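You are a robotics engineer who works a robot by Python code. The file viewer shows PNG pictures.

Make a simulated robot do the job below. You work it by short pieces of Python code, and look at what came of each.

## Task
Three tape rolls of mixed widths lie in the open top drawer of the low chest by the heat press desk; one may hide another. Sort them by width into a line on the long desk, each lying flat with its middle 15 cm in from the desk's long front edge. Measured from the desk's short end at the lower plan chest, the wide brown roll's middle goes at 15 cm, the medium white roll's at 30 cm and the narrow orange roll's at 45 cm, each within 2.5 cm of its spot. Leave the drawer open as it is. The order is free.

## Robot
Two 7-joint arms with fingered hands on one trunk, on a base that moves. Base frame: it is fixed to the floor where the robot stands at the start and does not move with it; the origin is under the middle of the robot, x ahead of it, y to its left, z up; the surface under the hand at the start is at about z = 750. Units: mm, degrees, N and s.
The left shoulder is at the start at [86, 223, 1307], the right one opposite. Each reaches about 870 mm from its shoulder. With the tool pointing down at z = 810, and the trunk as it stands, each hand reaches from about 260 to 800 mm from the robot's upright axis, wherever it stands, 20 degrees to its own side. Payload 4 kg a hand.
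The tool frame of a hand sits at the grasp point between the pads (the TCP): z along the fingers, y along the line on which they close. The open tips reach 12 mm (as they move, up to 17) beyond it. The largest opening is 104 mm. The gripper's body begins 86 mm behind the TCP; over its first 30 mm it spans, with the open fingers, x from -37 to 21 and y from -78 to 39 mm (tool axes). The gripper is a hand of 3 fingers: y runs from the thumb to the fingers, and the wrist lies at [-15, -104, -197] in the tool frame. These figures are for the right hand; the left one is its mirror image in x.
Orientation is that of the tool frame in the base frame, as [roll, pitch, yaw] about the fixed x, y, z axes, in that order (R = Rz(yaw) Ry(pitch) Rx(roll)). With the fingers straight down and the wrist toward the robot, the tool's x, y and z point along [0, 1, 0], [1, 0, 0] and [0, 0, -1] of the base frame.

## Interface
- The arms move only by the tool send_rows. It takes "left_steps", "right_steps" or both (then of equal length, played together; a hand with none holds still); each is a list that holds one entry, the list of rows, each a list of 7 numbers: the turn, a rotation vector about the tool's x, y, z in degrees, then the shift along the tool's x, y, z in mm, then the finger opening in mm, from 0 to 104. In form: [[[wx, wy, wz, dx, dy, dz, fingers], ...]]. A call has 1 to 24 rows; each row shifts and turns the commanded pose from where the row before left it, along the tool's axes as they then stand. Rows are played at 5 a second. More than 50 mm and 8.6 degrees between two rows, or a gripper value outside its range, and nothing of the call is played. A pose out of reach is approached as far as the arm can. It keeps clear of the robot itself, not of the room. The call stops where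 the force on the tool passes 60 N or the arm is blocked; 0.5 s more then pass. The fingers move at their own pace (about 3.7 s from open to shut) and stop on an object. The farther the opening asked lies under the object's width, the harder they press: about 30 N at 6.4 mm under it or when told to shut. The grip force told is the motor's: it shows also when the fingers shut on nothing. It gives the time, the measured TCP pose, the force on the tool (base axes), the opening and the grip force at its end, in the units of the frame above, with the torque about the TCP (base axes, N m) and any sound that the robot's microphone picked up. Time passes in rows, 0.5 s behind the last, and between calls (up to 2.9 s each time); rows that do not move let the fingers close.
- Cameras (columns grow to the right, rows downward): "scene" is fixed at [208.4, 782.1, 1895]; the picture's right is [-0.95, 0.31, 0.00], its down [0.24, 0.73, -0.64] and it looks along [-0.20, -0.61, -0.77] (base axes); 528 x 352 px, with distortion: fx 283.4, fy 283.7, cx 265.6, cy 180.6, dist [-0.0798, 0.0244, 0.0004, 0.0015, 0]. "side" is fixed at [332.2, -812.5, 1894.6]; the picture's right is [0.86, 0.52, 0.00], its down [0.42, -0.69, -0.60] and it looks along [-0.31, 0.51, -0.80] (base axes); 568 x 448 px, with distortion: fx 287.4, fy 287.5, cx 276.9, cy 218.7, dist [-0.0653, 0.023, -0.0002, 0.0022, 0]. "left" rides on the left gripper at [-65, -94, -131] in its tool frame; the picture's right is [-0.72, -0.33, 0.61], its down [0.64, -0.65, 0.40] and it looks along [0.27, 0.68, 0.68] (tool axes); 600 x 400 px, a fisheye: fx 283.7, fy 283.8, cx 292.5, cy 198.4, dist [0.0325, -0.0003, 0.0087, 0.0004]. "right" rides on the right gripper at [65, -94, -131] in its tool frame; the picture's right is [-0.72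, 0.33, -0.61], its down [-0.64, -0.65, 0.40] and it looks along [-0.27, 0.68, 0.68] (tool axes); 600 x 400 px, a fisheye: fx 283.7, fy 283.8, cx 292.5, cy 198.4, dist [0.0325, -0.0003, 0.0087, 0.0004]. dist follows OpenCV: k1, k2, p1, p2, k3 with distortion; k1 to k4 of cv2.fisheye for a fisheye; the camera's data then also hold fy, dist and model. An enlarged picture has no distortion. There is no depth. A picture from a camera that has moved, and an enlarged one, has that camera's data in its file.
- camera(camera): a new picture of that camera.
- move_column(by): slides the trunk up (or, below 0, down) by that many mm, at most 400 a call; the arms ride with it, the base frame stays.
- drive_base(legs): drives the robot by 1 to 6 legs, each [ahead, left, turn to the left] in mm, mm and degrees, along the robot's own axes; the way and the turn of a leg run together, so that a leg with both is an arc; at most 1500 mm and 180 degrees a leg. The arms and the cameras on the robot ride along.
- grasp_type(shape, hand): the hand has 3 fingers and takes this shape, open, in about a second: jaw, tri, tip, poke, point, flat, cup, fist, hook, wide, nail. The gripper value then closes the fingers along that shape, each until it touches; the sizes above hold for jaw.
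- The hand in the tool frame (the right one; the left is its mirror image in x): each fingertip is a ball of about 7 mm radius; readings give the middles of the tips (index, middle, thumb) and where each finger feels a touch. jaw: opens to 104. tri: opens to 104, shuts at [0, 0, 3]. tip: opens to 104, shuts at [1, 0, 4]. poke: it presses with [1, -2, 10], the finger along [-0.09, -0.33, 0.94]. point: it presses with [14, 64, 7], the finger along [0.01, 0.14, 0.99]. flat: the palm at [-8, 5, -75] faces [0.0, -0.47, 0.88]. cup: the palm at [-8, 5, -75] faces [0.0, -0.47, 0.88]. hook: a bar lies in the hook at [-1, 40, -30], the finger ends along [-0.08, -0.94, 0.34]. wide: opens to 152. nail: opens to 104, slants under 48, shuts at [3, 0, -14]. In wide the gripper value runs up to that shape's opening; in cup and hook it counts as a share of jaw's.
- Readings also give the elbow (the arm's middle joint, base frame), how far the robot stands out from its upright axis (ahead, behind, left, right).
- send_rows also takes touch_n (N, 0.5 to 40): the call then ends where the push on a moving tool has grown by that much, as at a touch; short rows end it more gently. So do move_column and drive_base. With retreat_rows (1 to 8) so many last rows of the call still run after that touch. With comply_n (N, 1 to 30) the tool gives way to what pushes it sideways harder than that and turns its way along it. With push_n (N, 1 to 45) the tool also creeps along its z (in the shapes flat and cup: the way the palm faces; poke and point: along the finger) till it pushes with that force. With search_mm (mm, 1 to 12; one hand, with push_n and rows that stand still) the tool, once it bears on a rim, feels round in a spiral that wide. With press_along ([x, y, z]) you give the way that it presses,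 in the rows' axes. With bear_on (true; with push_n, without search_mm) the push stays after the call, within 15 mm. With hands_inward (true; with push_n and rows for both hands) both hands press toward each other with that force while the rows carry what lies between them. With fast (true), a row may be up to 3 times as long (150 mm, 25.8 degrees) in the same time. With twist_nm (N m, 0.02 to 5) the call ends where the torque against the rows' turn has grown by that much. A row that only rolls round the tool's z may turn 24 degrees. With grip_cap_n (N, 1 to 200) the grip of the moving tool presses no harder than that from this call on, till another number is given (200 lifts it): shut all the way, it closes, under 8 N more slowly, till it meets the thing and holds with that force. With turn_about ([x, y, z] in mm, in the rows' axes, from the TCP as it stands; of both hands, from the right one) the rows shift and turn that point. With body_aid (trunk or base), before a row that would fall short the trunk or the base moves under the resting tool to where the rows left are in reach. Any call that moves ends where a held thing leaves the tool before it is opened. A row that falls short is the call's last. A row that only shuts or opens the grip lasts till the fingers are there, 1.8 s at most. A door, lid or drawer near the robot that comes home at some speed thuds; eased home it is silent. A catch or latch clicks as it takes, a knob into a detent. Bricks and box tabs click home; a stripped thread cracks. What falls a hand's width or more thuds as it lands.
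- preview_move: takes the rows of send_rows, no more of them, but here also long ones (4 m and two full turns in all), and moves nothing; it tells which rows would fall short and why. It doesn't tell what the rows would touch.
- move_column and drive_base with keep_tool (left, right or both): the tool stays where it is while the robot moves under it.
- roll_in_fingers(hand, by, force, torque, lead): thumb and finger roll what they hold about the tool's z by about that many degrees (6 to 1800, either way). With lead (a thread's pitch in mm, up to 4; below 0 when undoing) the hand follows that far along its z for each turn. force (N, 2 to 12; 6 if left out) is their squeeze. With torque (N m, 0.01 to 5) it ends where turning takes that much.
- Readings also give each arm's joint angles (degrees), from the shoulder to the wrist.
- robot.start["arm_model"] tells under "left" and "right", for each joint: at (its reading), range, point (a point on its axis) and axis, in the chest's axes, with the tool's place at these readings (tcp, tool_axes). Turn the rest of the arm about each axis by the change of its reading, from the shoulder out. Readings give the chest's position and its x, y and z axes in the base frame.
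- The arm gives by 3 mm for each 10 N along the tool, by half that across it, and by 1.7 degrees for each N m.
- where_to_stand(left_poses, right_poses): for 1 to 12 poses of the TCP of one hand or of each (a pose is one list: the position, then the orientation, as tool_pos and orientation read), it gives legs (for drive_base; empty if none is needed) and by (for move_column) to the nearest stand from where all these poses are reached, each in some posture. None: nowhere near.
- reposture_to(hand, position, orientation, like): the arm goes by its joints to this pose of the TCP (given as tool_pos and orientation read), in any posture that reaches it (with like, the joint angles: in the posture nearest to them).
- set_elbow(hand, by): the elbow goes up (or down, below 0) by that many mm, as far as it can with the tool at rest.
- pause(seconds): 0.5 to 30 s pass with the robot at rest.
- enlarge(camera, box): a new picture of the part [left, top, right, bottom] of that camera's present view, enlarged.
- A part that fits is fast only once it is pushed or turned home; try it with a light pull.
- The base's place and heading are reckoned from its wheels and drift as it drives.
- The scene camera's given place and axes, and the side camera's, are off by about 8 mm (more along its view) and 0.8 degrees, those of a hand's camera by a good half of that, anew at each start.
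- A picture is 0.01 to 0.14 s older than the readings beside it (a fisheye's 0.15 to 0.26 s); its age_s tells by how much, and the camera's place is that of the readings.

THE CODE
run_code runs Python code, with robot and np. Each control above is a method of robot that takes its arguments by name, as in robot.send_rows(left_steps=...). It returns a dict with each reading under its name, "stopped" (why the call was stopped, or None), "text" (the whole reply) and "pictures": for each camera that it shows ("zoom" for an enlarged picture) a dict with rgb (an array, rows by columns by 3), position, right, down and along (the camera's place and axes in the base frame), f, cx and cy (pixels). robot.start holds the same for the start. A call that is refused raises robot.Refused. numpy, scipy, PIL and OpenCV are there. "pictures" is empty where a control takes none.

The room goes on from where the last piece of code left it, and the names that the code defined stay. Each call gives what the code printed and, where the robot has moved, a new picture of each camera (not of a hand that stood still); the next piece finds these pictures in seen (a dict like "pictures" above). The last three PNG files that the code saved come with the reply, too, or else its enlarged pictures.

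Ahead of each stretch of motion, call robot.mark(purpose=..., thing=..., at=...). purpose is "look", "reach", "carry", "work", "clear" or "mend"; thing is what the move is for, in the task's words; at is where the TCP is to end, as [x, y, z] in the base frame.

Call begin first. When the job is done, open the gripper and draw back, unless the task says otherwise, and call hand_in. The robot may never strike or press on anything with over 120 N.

Request:
begin()

```text
The code runs in /workdir/runs/start0.
time: 0.0
left_tool_pos: [611.4, -27.6, 1098.5]
left_orientation: [-179.9, -0.1, 90.0]
left_force: [-0.2, 1.4, -0.3]
left_wrist_torque: [0.01, -0.01, -0.02]
left_gripper_width: 103.8
left_finger_force: 0.0
left_shape: jaw
left_fingertips: [[-5.9, 57.5, 2.8], [11.9, 59.4, 4.3], [-0.3, -58.1, 2.1]]
left_joint angles: [52.4, 8.2, -30.3, 94.4, 11.5, -103.6, 45.5]
left_elbow: [351.6, 210.5, 1121.7]
right_tool_pos: [403.1, -460.9, 944.7]
right_orientation: [-179.9, -0.1, 90.1]
right_force: [-0.7, 0.9, -0.1]
right_wrist_torque: [0.01, 0.0, 0.0]
right_gripper_width: 103.7
right_finger_force: 0.1
right_shape: jaw
right_fingertips: [[6.3, 57.5, 4.0], [-10.8, 58.7, 3.8], [-0.2, -58.9, 1.6]]
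right_joint angles: [-35.0, 102.7, -5.8, 118.2, 37.2, -19.4, 63.0]
right_elbow: [62.5, -537.5, 1361.0]
trunk travel left (down, up): [-714.0, 226.0]
robot x, y, heading: [0.1, 0.6, -0.1]
stands out: [687.0, 305.0, 294.0, 609.0]
chest position: [2.2, -2.0, 1298.2]
chest axes: [[1.0, 0.0, -0.0021], [0.0, 1.0, 0.0021], [0.0021, -0.0021, 1.0]]
at 0 s; pictures: scene, right, left, side
```

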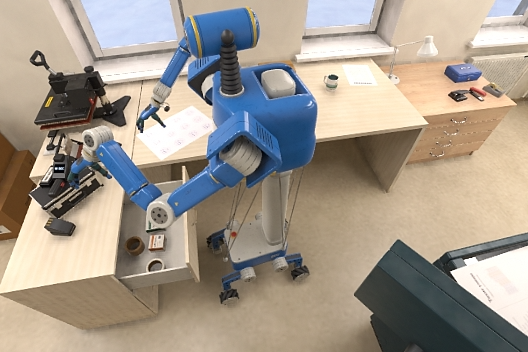

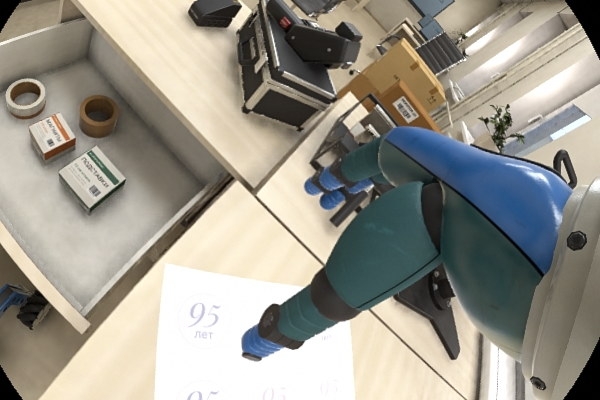

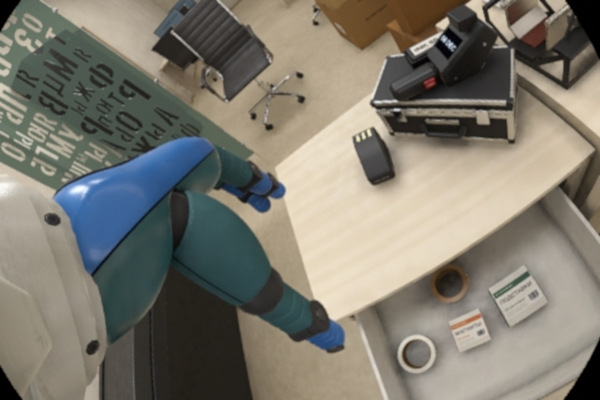

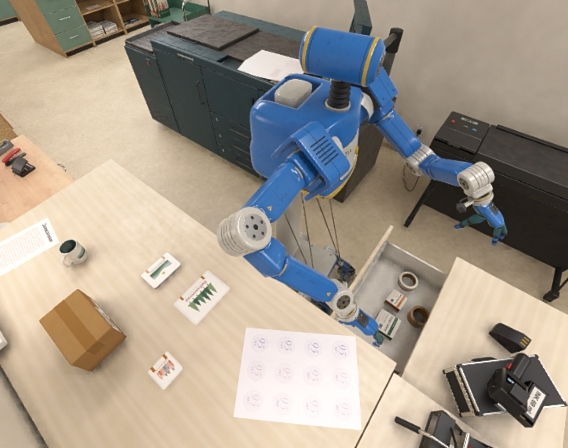

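```python
import json
s=robot.start
print(s.keys())
print(s['arm_model'])
for k,p in s['pictures'].items():
    print(k,{a:(b if a!='rgb' else b.shape) for a,b in p.items()})
from PIL import Image
def sv(p,name,scale=1):
    im=Image.fromarray(np.asarray(p['rgb']).astype(np.uint8))
    if scale!=1: im=im.resize((int(im.width*scale),int(im.height*scale)),Image.LANCZOS)
    im.save(name)
z1=robot.enlarge(camera='scene',box=[100,200,200,290])['pictures']['zoom']
z2=robot.enlarge(camera='side',box=[360,255,450,345])['pictures']['zoom']
z3=robot.enlarge(camera='left',box=[380,240,560,390])['pictures']['zoom']
for z in (z1,z2,z3): print({a:(b if a!='rgb' else b.shape) for a,b in z.items()})
```

```text
dict_keys(['stopped', 'text', 'time', 'left_tool_pos', 'left_orientation', 'left_force', 'left_wrist_torque', 'left_gripper_width', 'left_finger_force', 'left_shape', 'left_fingertips', 'left_joint angles', 'left_elbow', 'right_tool_pos', 'right_orientation', 'right_force', 'right_wrist_torque', 'right_gripper_width', 'right_finger_force', 'right_shape', 'right_fingertips', 'right_joint angles', 'right_elbow', 'trunk travel left (down, up)', 'robot x, y, heading', 'stands out', 'chest position', 'chest axes', 'pictures', 'arm_model'])
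{'left': {'at': [52.41, 8.21, -30.29, 94.39, 11.5, -103.57, 45.5], 'range': [[-66.0, 170.0], [-23.0, 147.0], [-147.0, 147.0], [2.0, 144.0], [-164.0, 164.0], [-115.0, 115.0], [-172.0, 172.0]], 'point': [[67.3, 157.8, 0.7], [83.7, 225.4, 8.3], [159.0, 228.1, -51.3], [348.4, 213.5, -173.6], [414.1, 142.0, -129.4], [501.6, -8.4, 1.3], [534.8, -8.6, -42.5]], 'axis': [[0.0006, -0.956, -0.2935], [0.6085, -0.2325, 0.7587], [-0.7839, -0.0276, 0.6203], [-0.4134, -0.7222, -0.5545], [-0.4019, 0.6912, -0.6006], [-0.568, -0.7026, -0.4285], [-0.6039, 0.0021, 0.797]], 'slides': [False, False, False, False, False, False, False], 'tcp': [606.5, -24.1, -195.6], 'tool_axes': [[-0.0006, 1.0, -0.0031], [1.0, 0.0006, 0.0026], [0.0026, -0.0031, -1.0]]}, 'right': {'at': [-35.01, 102.68, -5.85, 118.2, 37.18, -19.35, 63.0], 'range': [[-66.0, 170.0], [-23.0, 147.0], [-147.0, 147.0], [2.0, 144.0], [-164.0, 164.0], [-115.0, 115.0], [-172.0, 172.0]], 'point': [[67.3, -152.2, 1.3], [55.4, -221.1, 5.0], [51.1, -314.3, 27.6], [63.6, -537.4, 61.5], [143.7, -535.6, -9.0], [293.7, -471.6, -153.0], [326.9, -471.7, -196.9]], 'axis': [[-0.0006, -0.9547, 0.2976], [-0.8201, 0.1707, 0.5461], [-0.0456, -0.9709, 0.235], [0.651, 0.1496, 0.7442], [0.6893, 0.2941, -0.6621], [0.7108, -0.4513, 0.5396], [0.604, -0.0018, -0.797]], 'slides': [False, False, False, False, False, False, False], 'tcp': [398.7, -457.0, -350.0], 'tool_axes': [[-0.0014, 1.0, -0.0033], [1.0, 0.0014, 0.0027], [0.0027, -0.0033, -1.0]]}}
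scene {'position': array([ 208.4,  782.1, 1895. ]), 'right': array([-0.9503,  0.3114,  0.    ]), 'down': array([ 0.2388,  0.7289, -0.6416]), 'along': array([-0.1998, -0.6097, -0.767 ]), 'f': 283.4, 'cx': 265.6, 'cy': 180.6, 'fy': 283.7, 'dist': array([-0.0798,  0.0244,  0.0004,  0.0015,  0.    ]), 'model': 'radial', 'age_s': 0.114, 'rgb': (352, 528, 3)}
right {'position': array([ 308.8, -396.9, 1075.6]), 'right': array([ 0.328 , -0.7195,  0.6121]), 'down': array([-0.6527, -0.641 , -0.4037]), 'along': array([ 0.6829, -0.2671, -0.6799]), 'f': 283.7, 'cx': 292.5, 'cy': 198.4, 'fy': 283.8, 'dist': array([ 0.0325, -0.0003,  0.0087,  0.0004]), 'model': 'fisheye', 'age_s': 0.186, 'rgb': (400, 600, 3)}
left {'position': array([ 517. ,  -94. , 1230.3]), 'right': array([-0.3259, -0.7191, -0.6137]), 'down': array([-0.6552,  0.6398, -0.4017]), 'along': array([ 0.6815,  0.2712, -0.6797]), 'f': 283.7, 'cx': 292.5, 'cy': 198.4, 'fy': 283.8, 'dist': array([ 0.0325, -0.0003,  0.0087,  0.0004]), 'model': 'fisheye', 'age_s': 0.178, 'rgb': (400, 600, 3)}
side {'position': array([ 332.2, -812.5, 1894.6]), 'right': array([0.8554, 0.5179, 0.    ]), 'down': array([ 0.4155, -0.6862, -0.5971]), 'along': array([-0.3093,  0.5108, -0.8022]), 'f': 287.4, 'cx': 276.9, 'cy': 218.7, 'fy': 287.5, 'dist': array([-0.0653,  0.023 , -0.0002,  0.0022,  0.    ]), 'model': 'radial', 'age_s': 0.131, 'rgb': (448, 568, 3)}
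{'position': array([ 208.4,  782.1, 1895. ]), 'right': array([-0.9503,  0.3114,  0.    ]), 'down': array([ 0.2388,  0.7289, -0.6416]), 'along': array([-0.1998, -0.6097, -0.767 ]), 'f': 1068.2, 'cx': 712.5, 'cy': -73.5, 'age_s': 0.114, 'rgb': (354, 528, 3)}
{'position': array([ 332.2, -812.5, 1894.6]), 'right': array([0.8554, 0.5179, 0.    ]), 'down': array([ 0.4155, -0.6862, -0.5971]), 'along': array([-0.3093,  0.5108, -0.8022]), 'f': 1374.0, 'cx': -340.5, 'cy': -174.6, 'age_s': 0.131, 'rgb': (447, 568, 3)}
{'position': array([ 517. ,  -94. , 1230.3]), 'right': array([-0.3259, -0.7191, -0.6137]), 'down': array([-0.6552,  0.6398, -0.4017]), 'along': array([ 0.6815,  0.2712, -0.6797]), 'f': 470.8, 'cx': -150.6, 'cy': -4.6, 'age_s': 0.178, 'rgb': (600, 600, 3)}
at 0 s; pictures: 002_zoom.png, 003_zoom.png, 004_zoom.png
```

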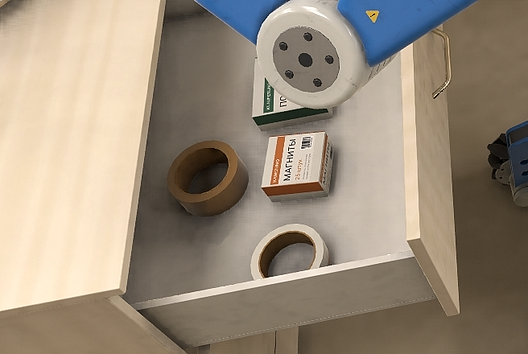

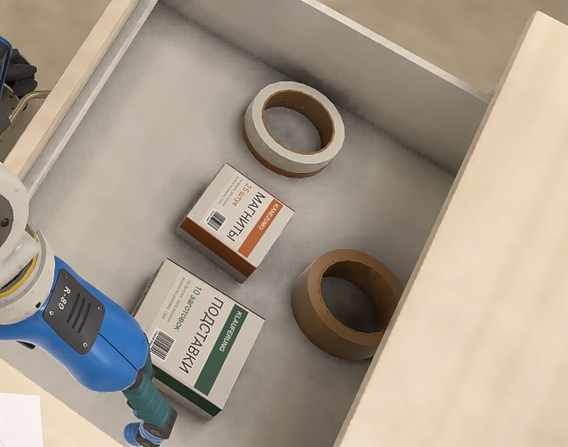

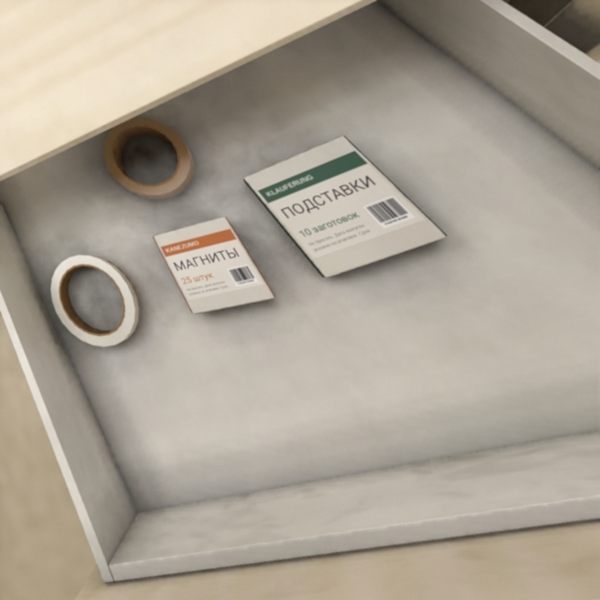

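```python
import cv2
from scipy.spatial.transform import Rotation as Rot
from scipy.optimize import least_squares
P0=robot.start['pictures']
def ray(p,u,v):
    fx=p['f'];fy=p.get('fy',fx)
    K=np.array([[fx,0,p['cx']],[0,fy,p['cy']],[0,0,1.]])
    pt=np.array([[[u,v]]],float)
    if p.get('model')=='fisheye': x,y=cv2.fisheye.undistortPoints(pt,K,np.array(p['dist'],float))[0,0]
    elif p.get('model')=='radial': x,y=cv2.undistortPointsIter(pt,K,np.array(p['dist'],float),None,None,(3,100,1e-9))[0,0]
    else: x,y=(u-p['cx'])/fx,(v-p['cy'])/fy
    d=x*np.array(p['right'])+y*np.array(p['down'])+np.array(p['along'])
    return np.array(p['position'],float),d/np.linalg.norm(d)
def onz(p,u,v,z):
    o,d=ray(p,u,v); return o+d*(z-o[2])/d[2]
def proj(p,X):
    X=np.atleast_2d(np.array(X,float))-np.array(p['position'])
    c=np.stack([X@np.array(p['right']),X@np.array(p['down']),X@np.array(p['along'])],1)
    fx=p['f'];fy=p.get('fy',fx)
    K=np.array([[fx,0,p['cx']],[0,fy,p['cy']],[0,0,1.]])
    if p.get('model')=='fisheye': return cv2.fisheye.projectPoints(c[None],np.zeros(3),np.zeros(3),K,np.array(p['dist'],float))[0].reshape(-1,2)
    if p.get('model')=='radial': return cv2.projectPoints(c,np.zeros(3),np.zeros(3),K,np.array(p['dist'],float))[0].reshape(-1,2)
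    return np.stack([c[:,0]/c[:,2]*fx+p['cx'],c[:,1]/c[:,2]*fy+p['cy']],1)
def tri(*obs):
    A=np.zeros((3,3));b=np.zeros(3);rs=[ray(*o) for o in obs]
    for o,d in rs:
        M=np.eye(3)-np.outer(d,d);A+=M;b+=M@o
    X=np.linalg.solve(A,b)
    return X.round(1),[round(float(np.linalg.norm(np.cross(X-o,d))),1) for o,d in rs]
def zoom(cam,box): return robot.enlarge(camera=cam,box=box)['pictures']['zoom']
print('white top',tri((z1,289,253),(z2,298,122),(z3,91,300)))
print('brown top',tri((z1,202,171),(z2,357,296),(z3,146,157)))
print('desk front corner',tri((P0['scene'],428,123),(P0['side'],111,159)))
z4=zoom('scene',[340,50,470,150]); z5=zoom('side',[0,130,160,270]); z6=zoom('right',[0,10,170,230])
```

```text
white top (array([572. ,  68.9, 544.3]), [13.2, 19.3, 11.2])
brown top (array([671.2, -84.9, 547.1]), [9.0, 19.8, 16.8])
desk front corner (array([-1191.9,  -227.4,   777.4]), [16.0, 16.0])
at 0 s; pictures: 005_zoom.png, 006_zoom.png, 007_zoom.png
```

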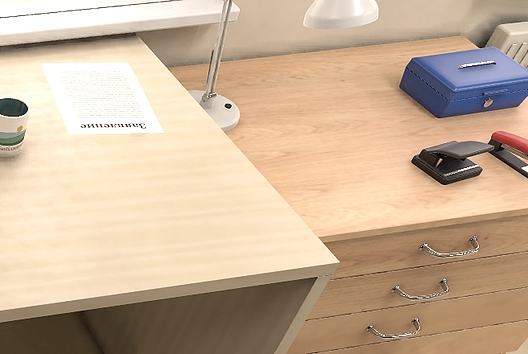

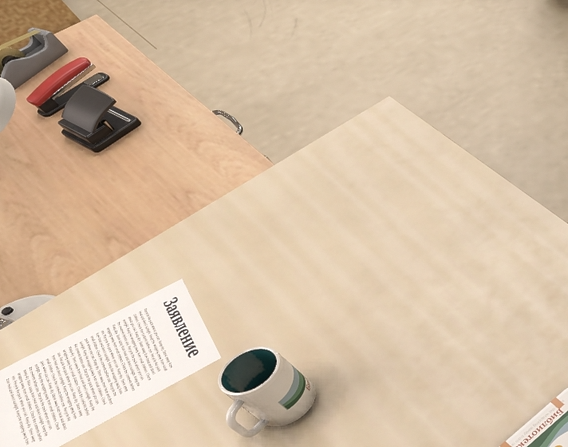

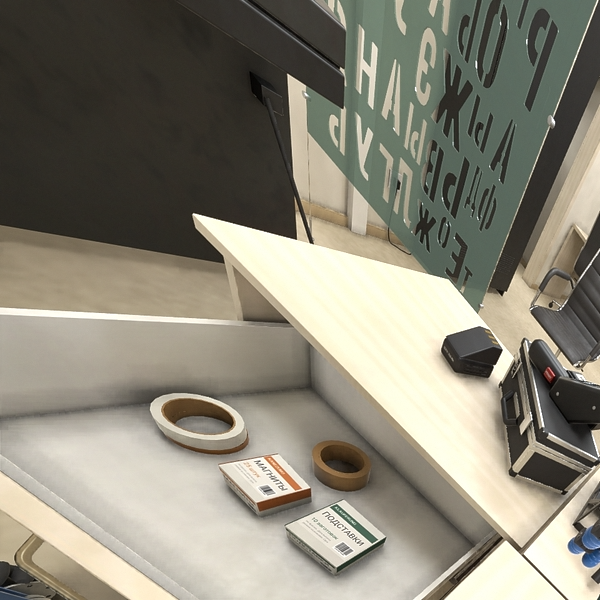

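```python
from PIL import ImageDraw
def grid(p,name,scale=2,box=None,step=50,pts=None):
    im=Image.fromarray(np.asarray(p['rgb']).astype(np.uint8))
    if box is None: box=(0,0,im.width,im.height)
    im=im.crop(box).resize((int((box[2]-box[0])*scale),int((box[3]-box[1])*scale)),Image.BICUBIC)
    d=ImageDraw.Draw(im)
    if step:
      for x in range((box[0]//step+1)*step,box[2],step):
        X=(x-box[0]+.5)*scale; d.line([(X,0),(X,8)],fill=(255,0,0)); d.text((X+2,8),str(x),fill=(255,0,0))
      for y in range((box[1]//step+1)*step,box[3],step):
        Y=(y-box[1]+.5)*scale; d.line([(0,Y),(8,Y)],fill=(255,0,0)); d.text((9,Y),str(y),fill=(255,0,0))
      for x in range((box[0]//step+1)*step,box[2],step):
        for y in range((box[1]//step+1)*step,box[3],step):
            X=(x-box[0]+.5)*scale;Y=(y-box[1]+.5)*scale
            d.line([(X-2,Y),(X+2,Y)],fill=(255,0,0));d.line([(X,Y-2),(X,Y+2)],fill=(255,0,0))
    if pts is not None:
        for u,v in pts:
            X=(u-box[0]+.5)*scale;Y=(v-box[1]+.5)*scale
            d.ellipse([X-1.5,Y-1.5,X+1.5,Y+1.5],fill=(0,255,0))
    im.save(name)
grid(z1,'a.png');grid(z2,'b.png');grid(z3,'c.png',box=(0,80,500,600))
```

```text
at 0 s; pictures: a.png, b.png, c.png
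```

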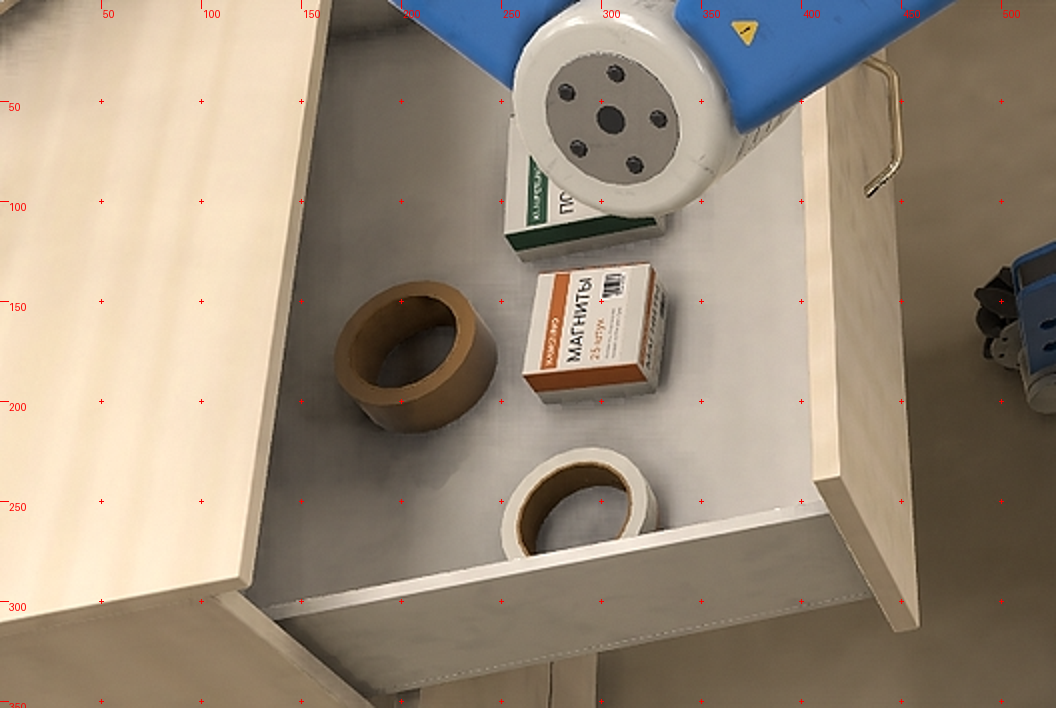

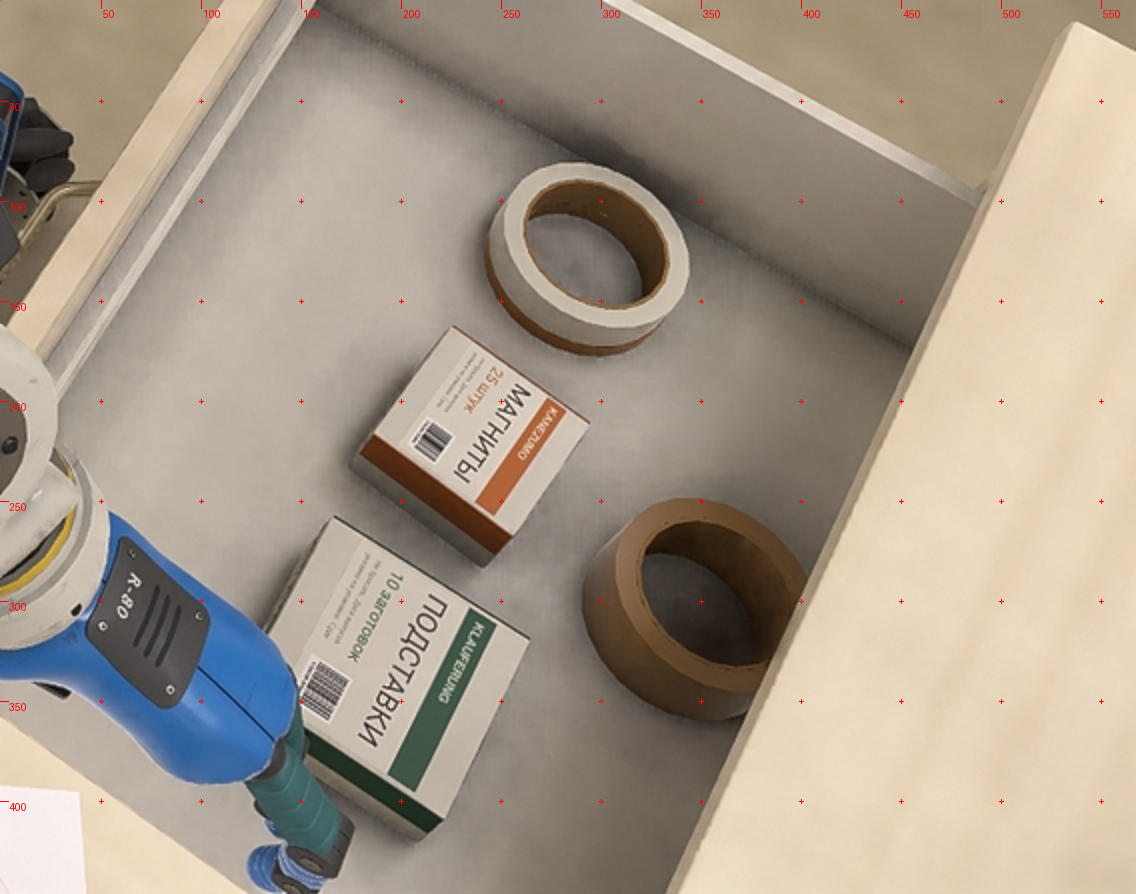

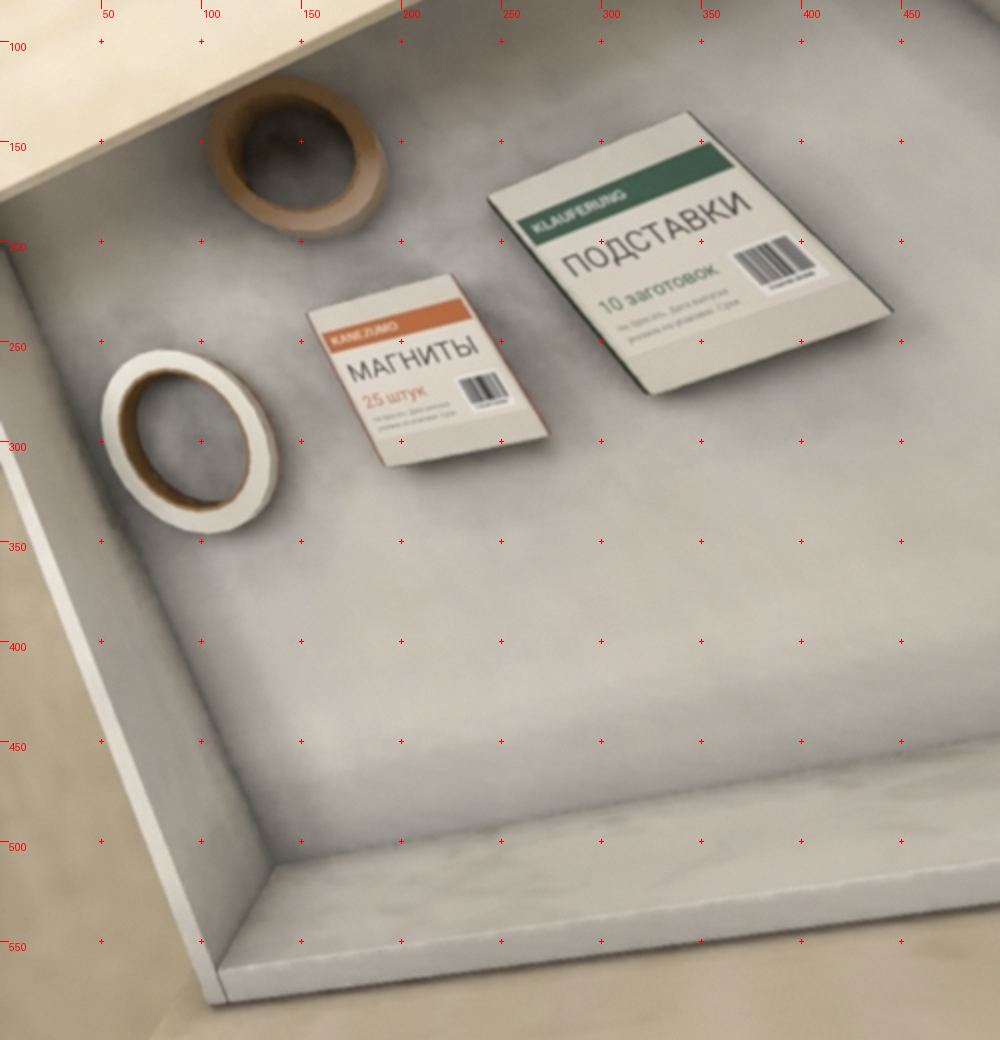

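```python
z7=zoom('right',[0,70,135,220])
grid(z7,'a.png');grid(z4,'b.png');grid(z5,'c.png')
```

```text
at 0 s; pictures: a.png, b.png, c.png
```

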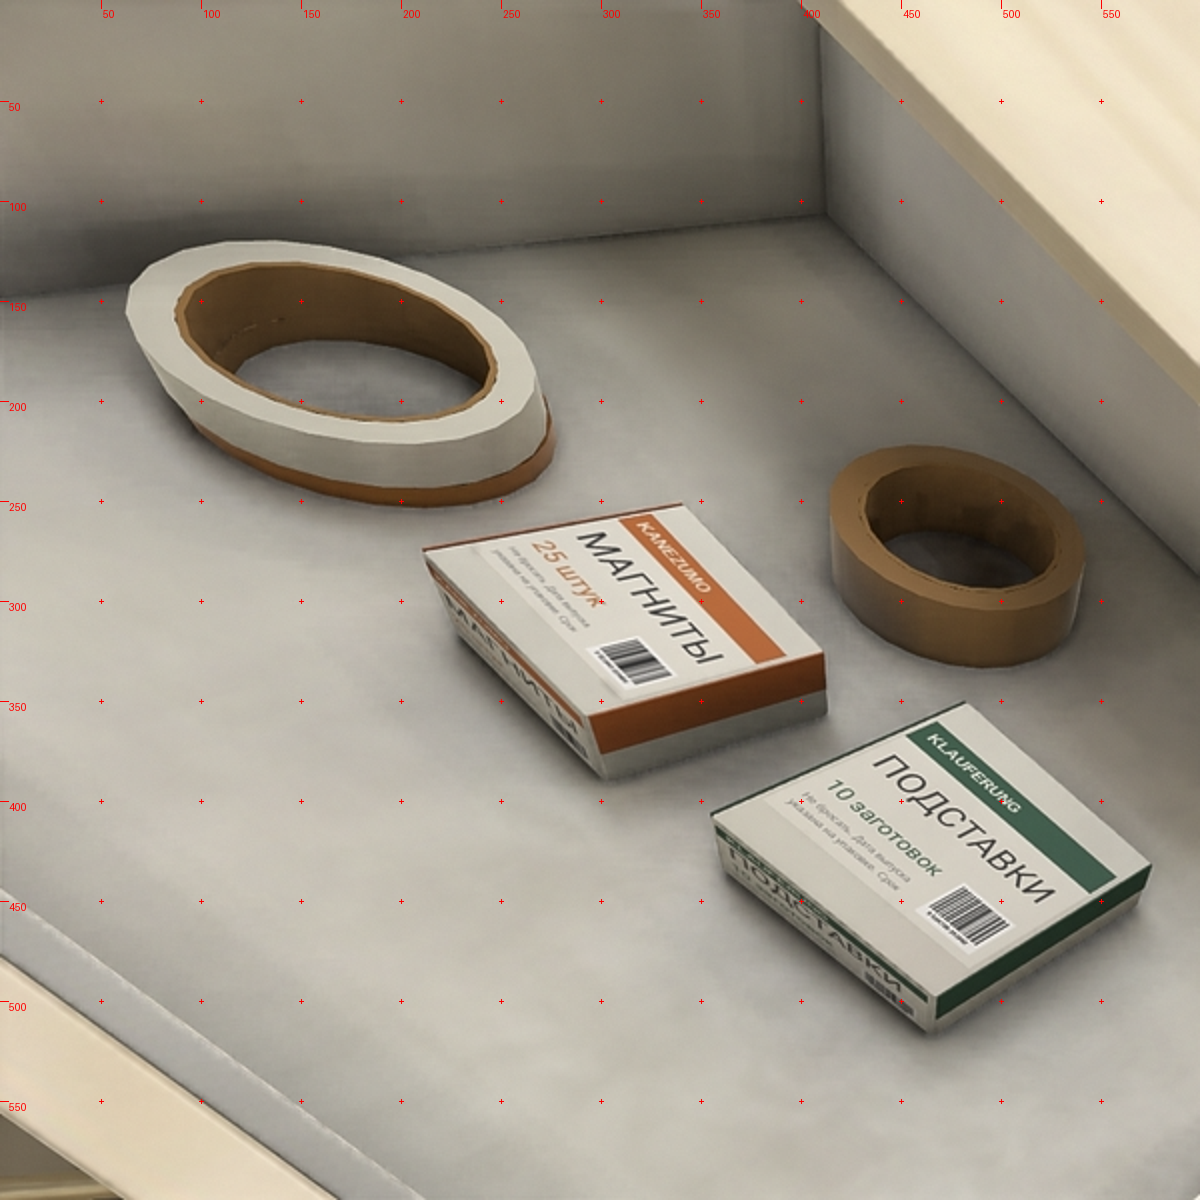

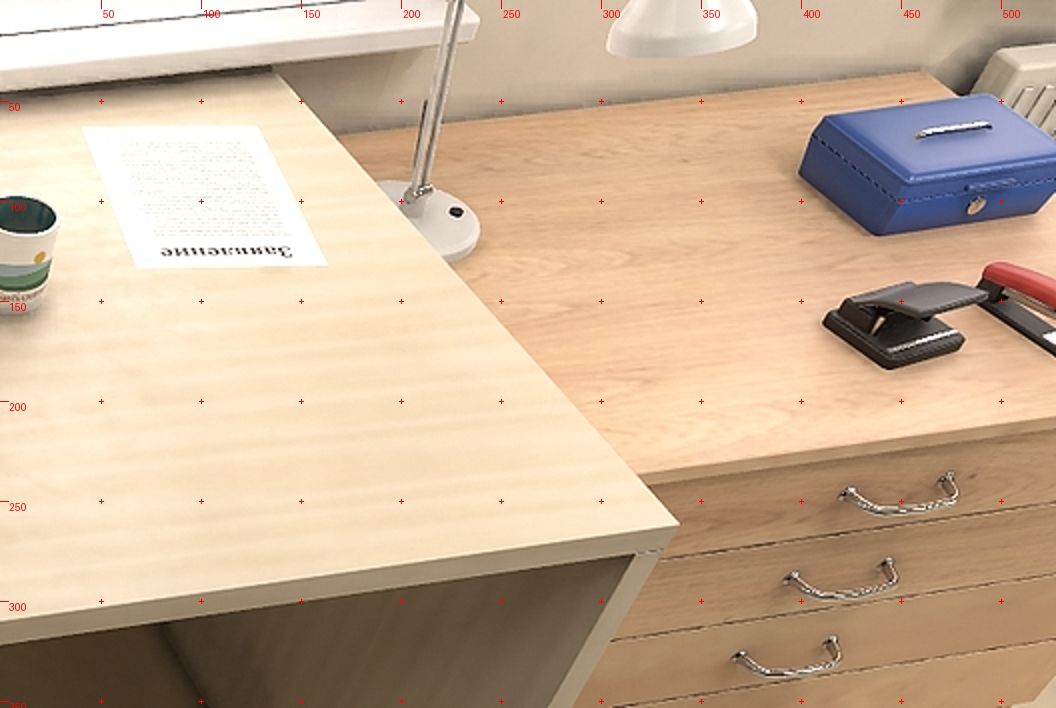

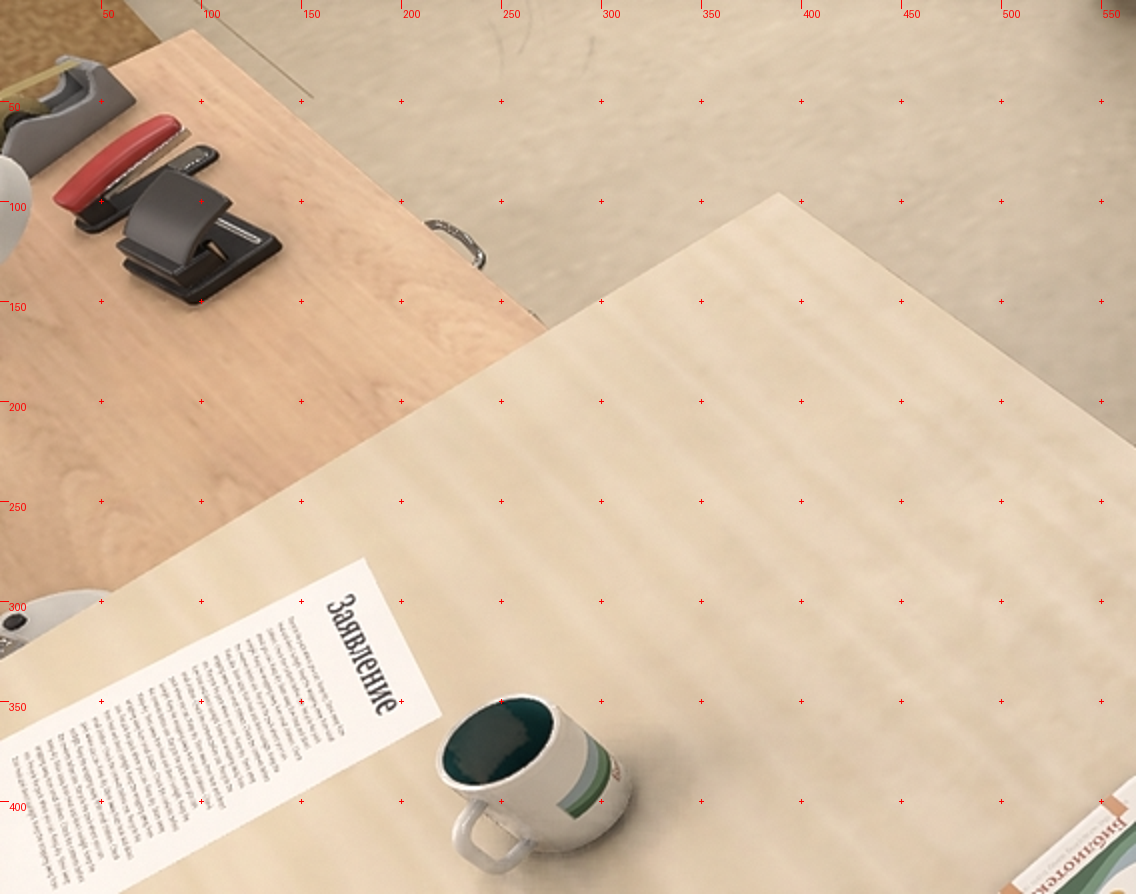

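```python
z8=zoom('scene',[120,90,230,175]); z9=zoom('side',[225,300,410,440]); z10=zoom('side',[430,180,520,270])
grid(z8,'a.png');grid(z9,'b.png');grid(z10,'c.png')
```

```text
at 0 s; pictures: a.png, b.png, c.png
```

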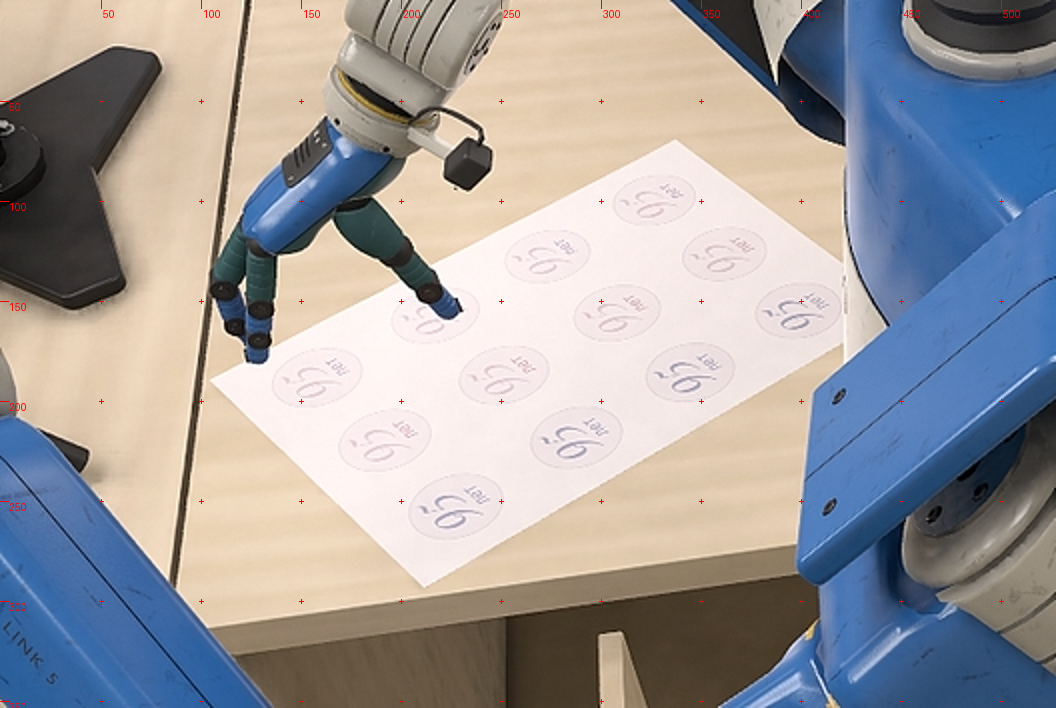

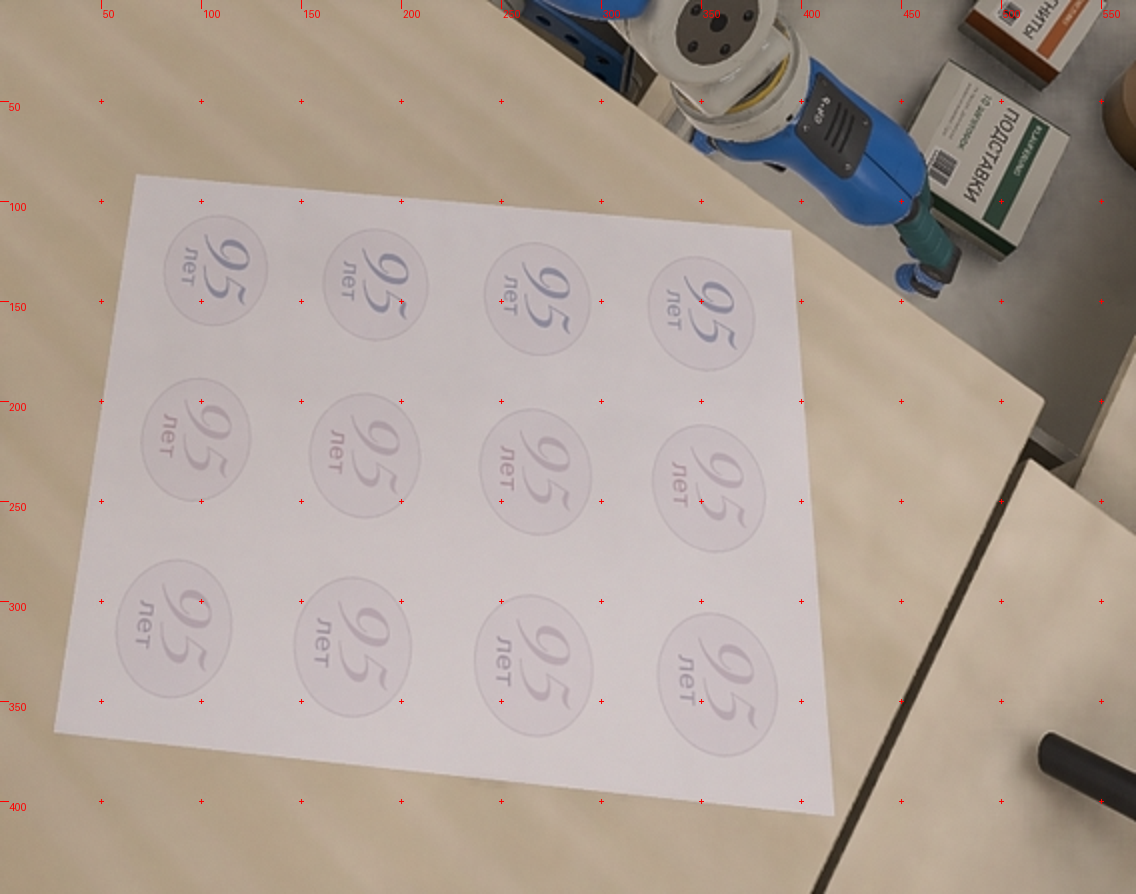

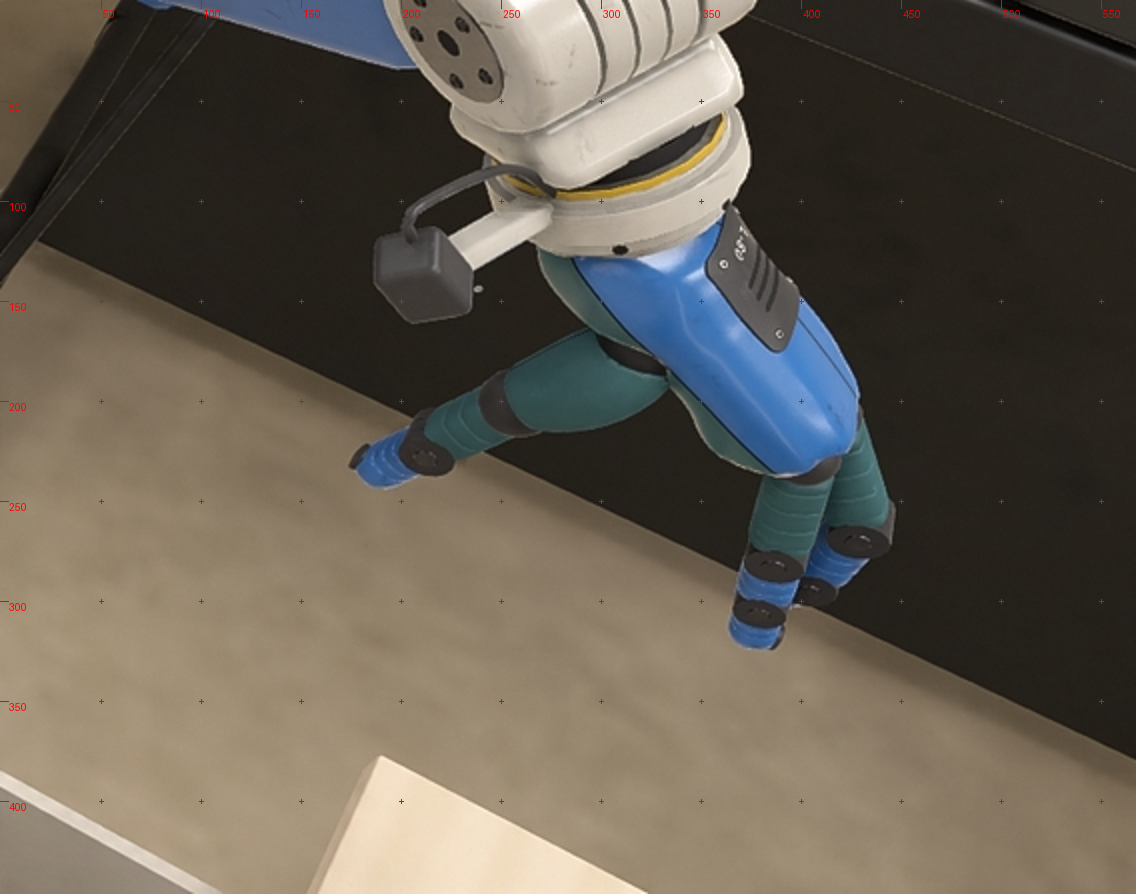

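```python
z11=zoom('right',[150,160,370,380]); z12=zoom('left',[250,140,420,370]); z13=zoom('left',[470,40,600,220])
grid(z11,'a.png');grid(z12,'b.png');grid(z13,'c.png')
```

```text
at 0 s; pictures: a.png, b.png, c.png
```

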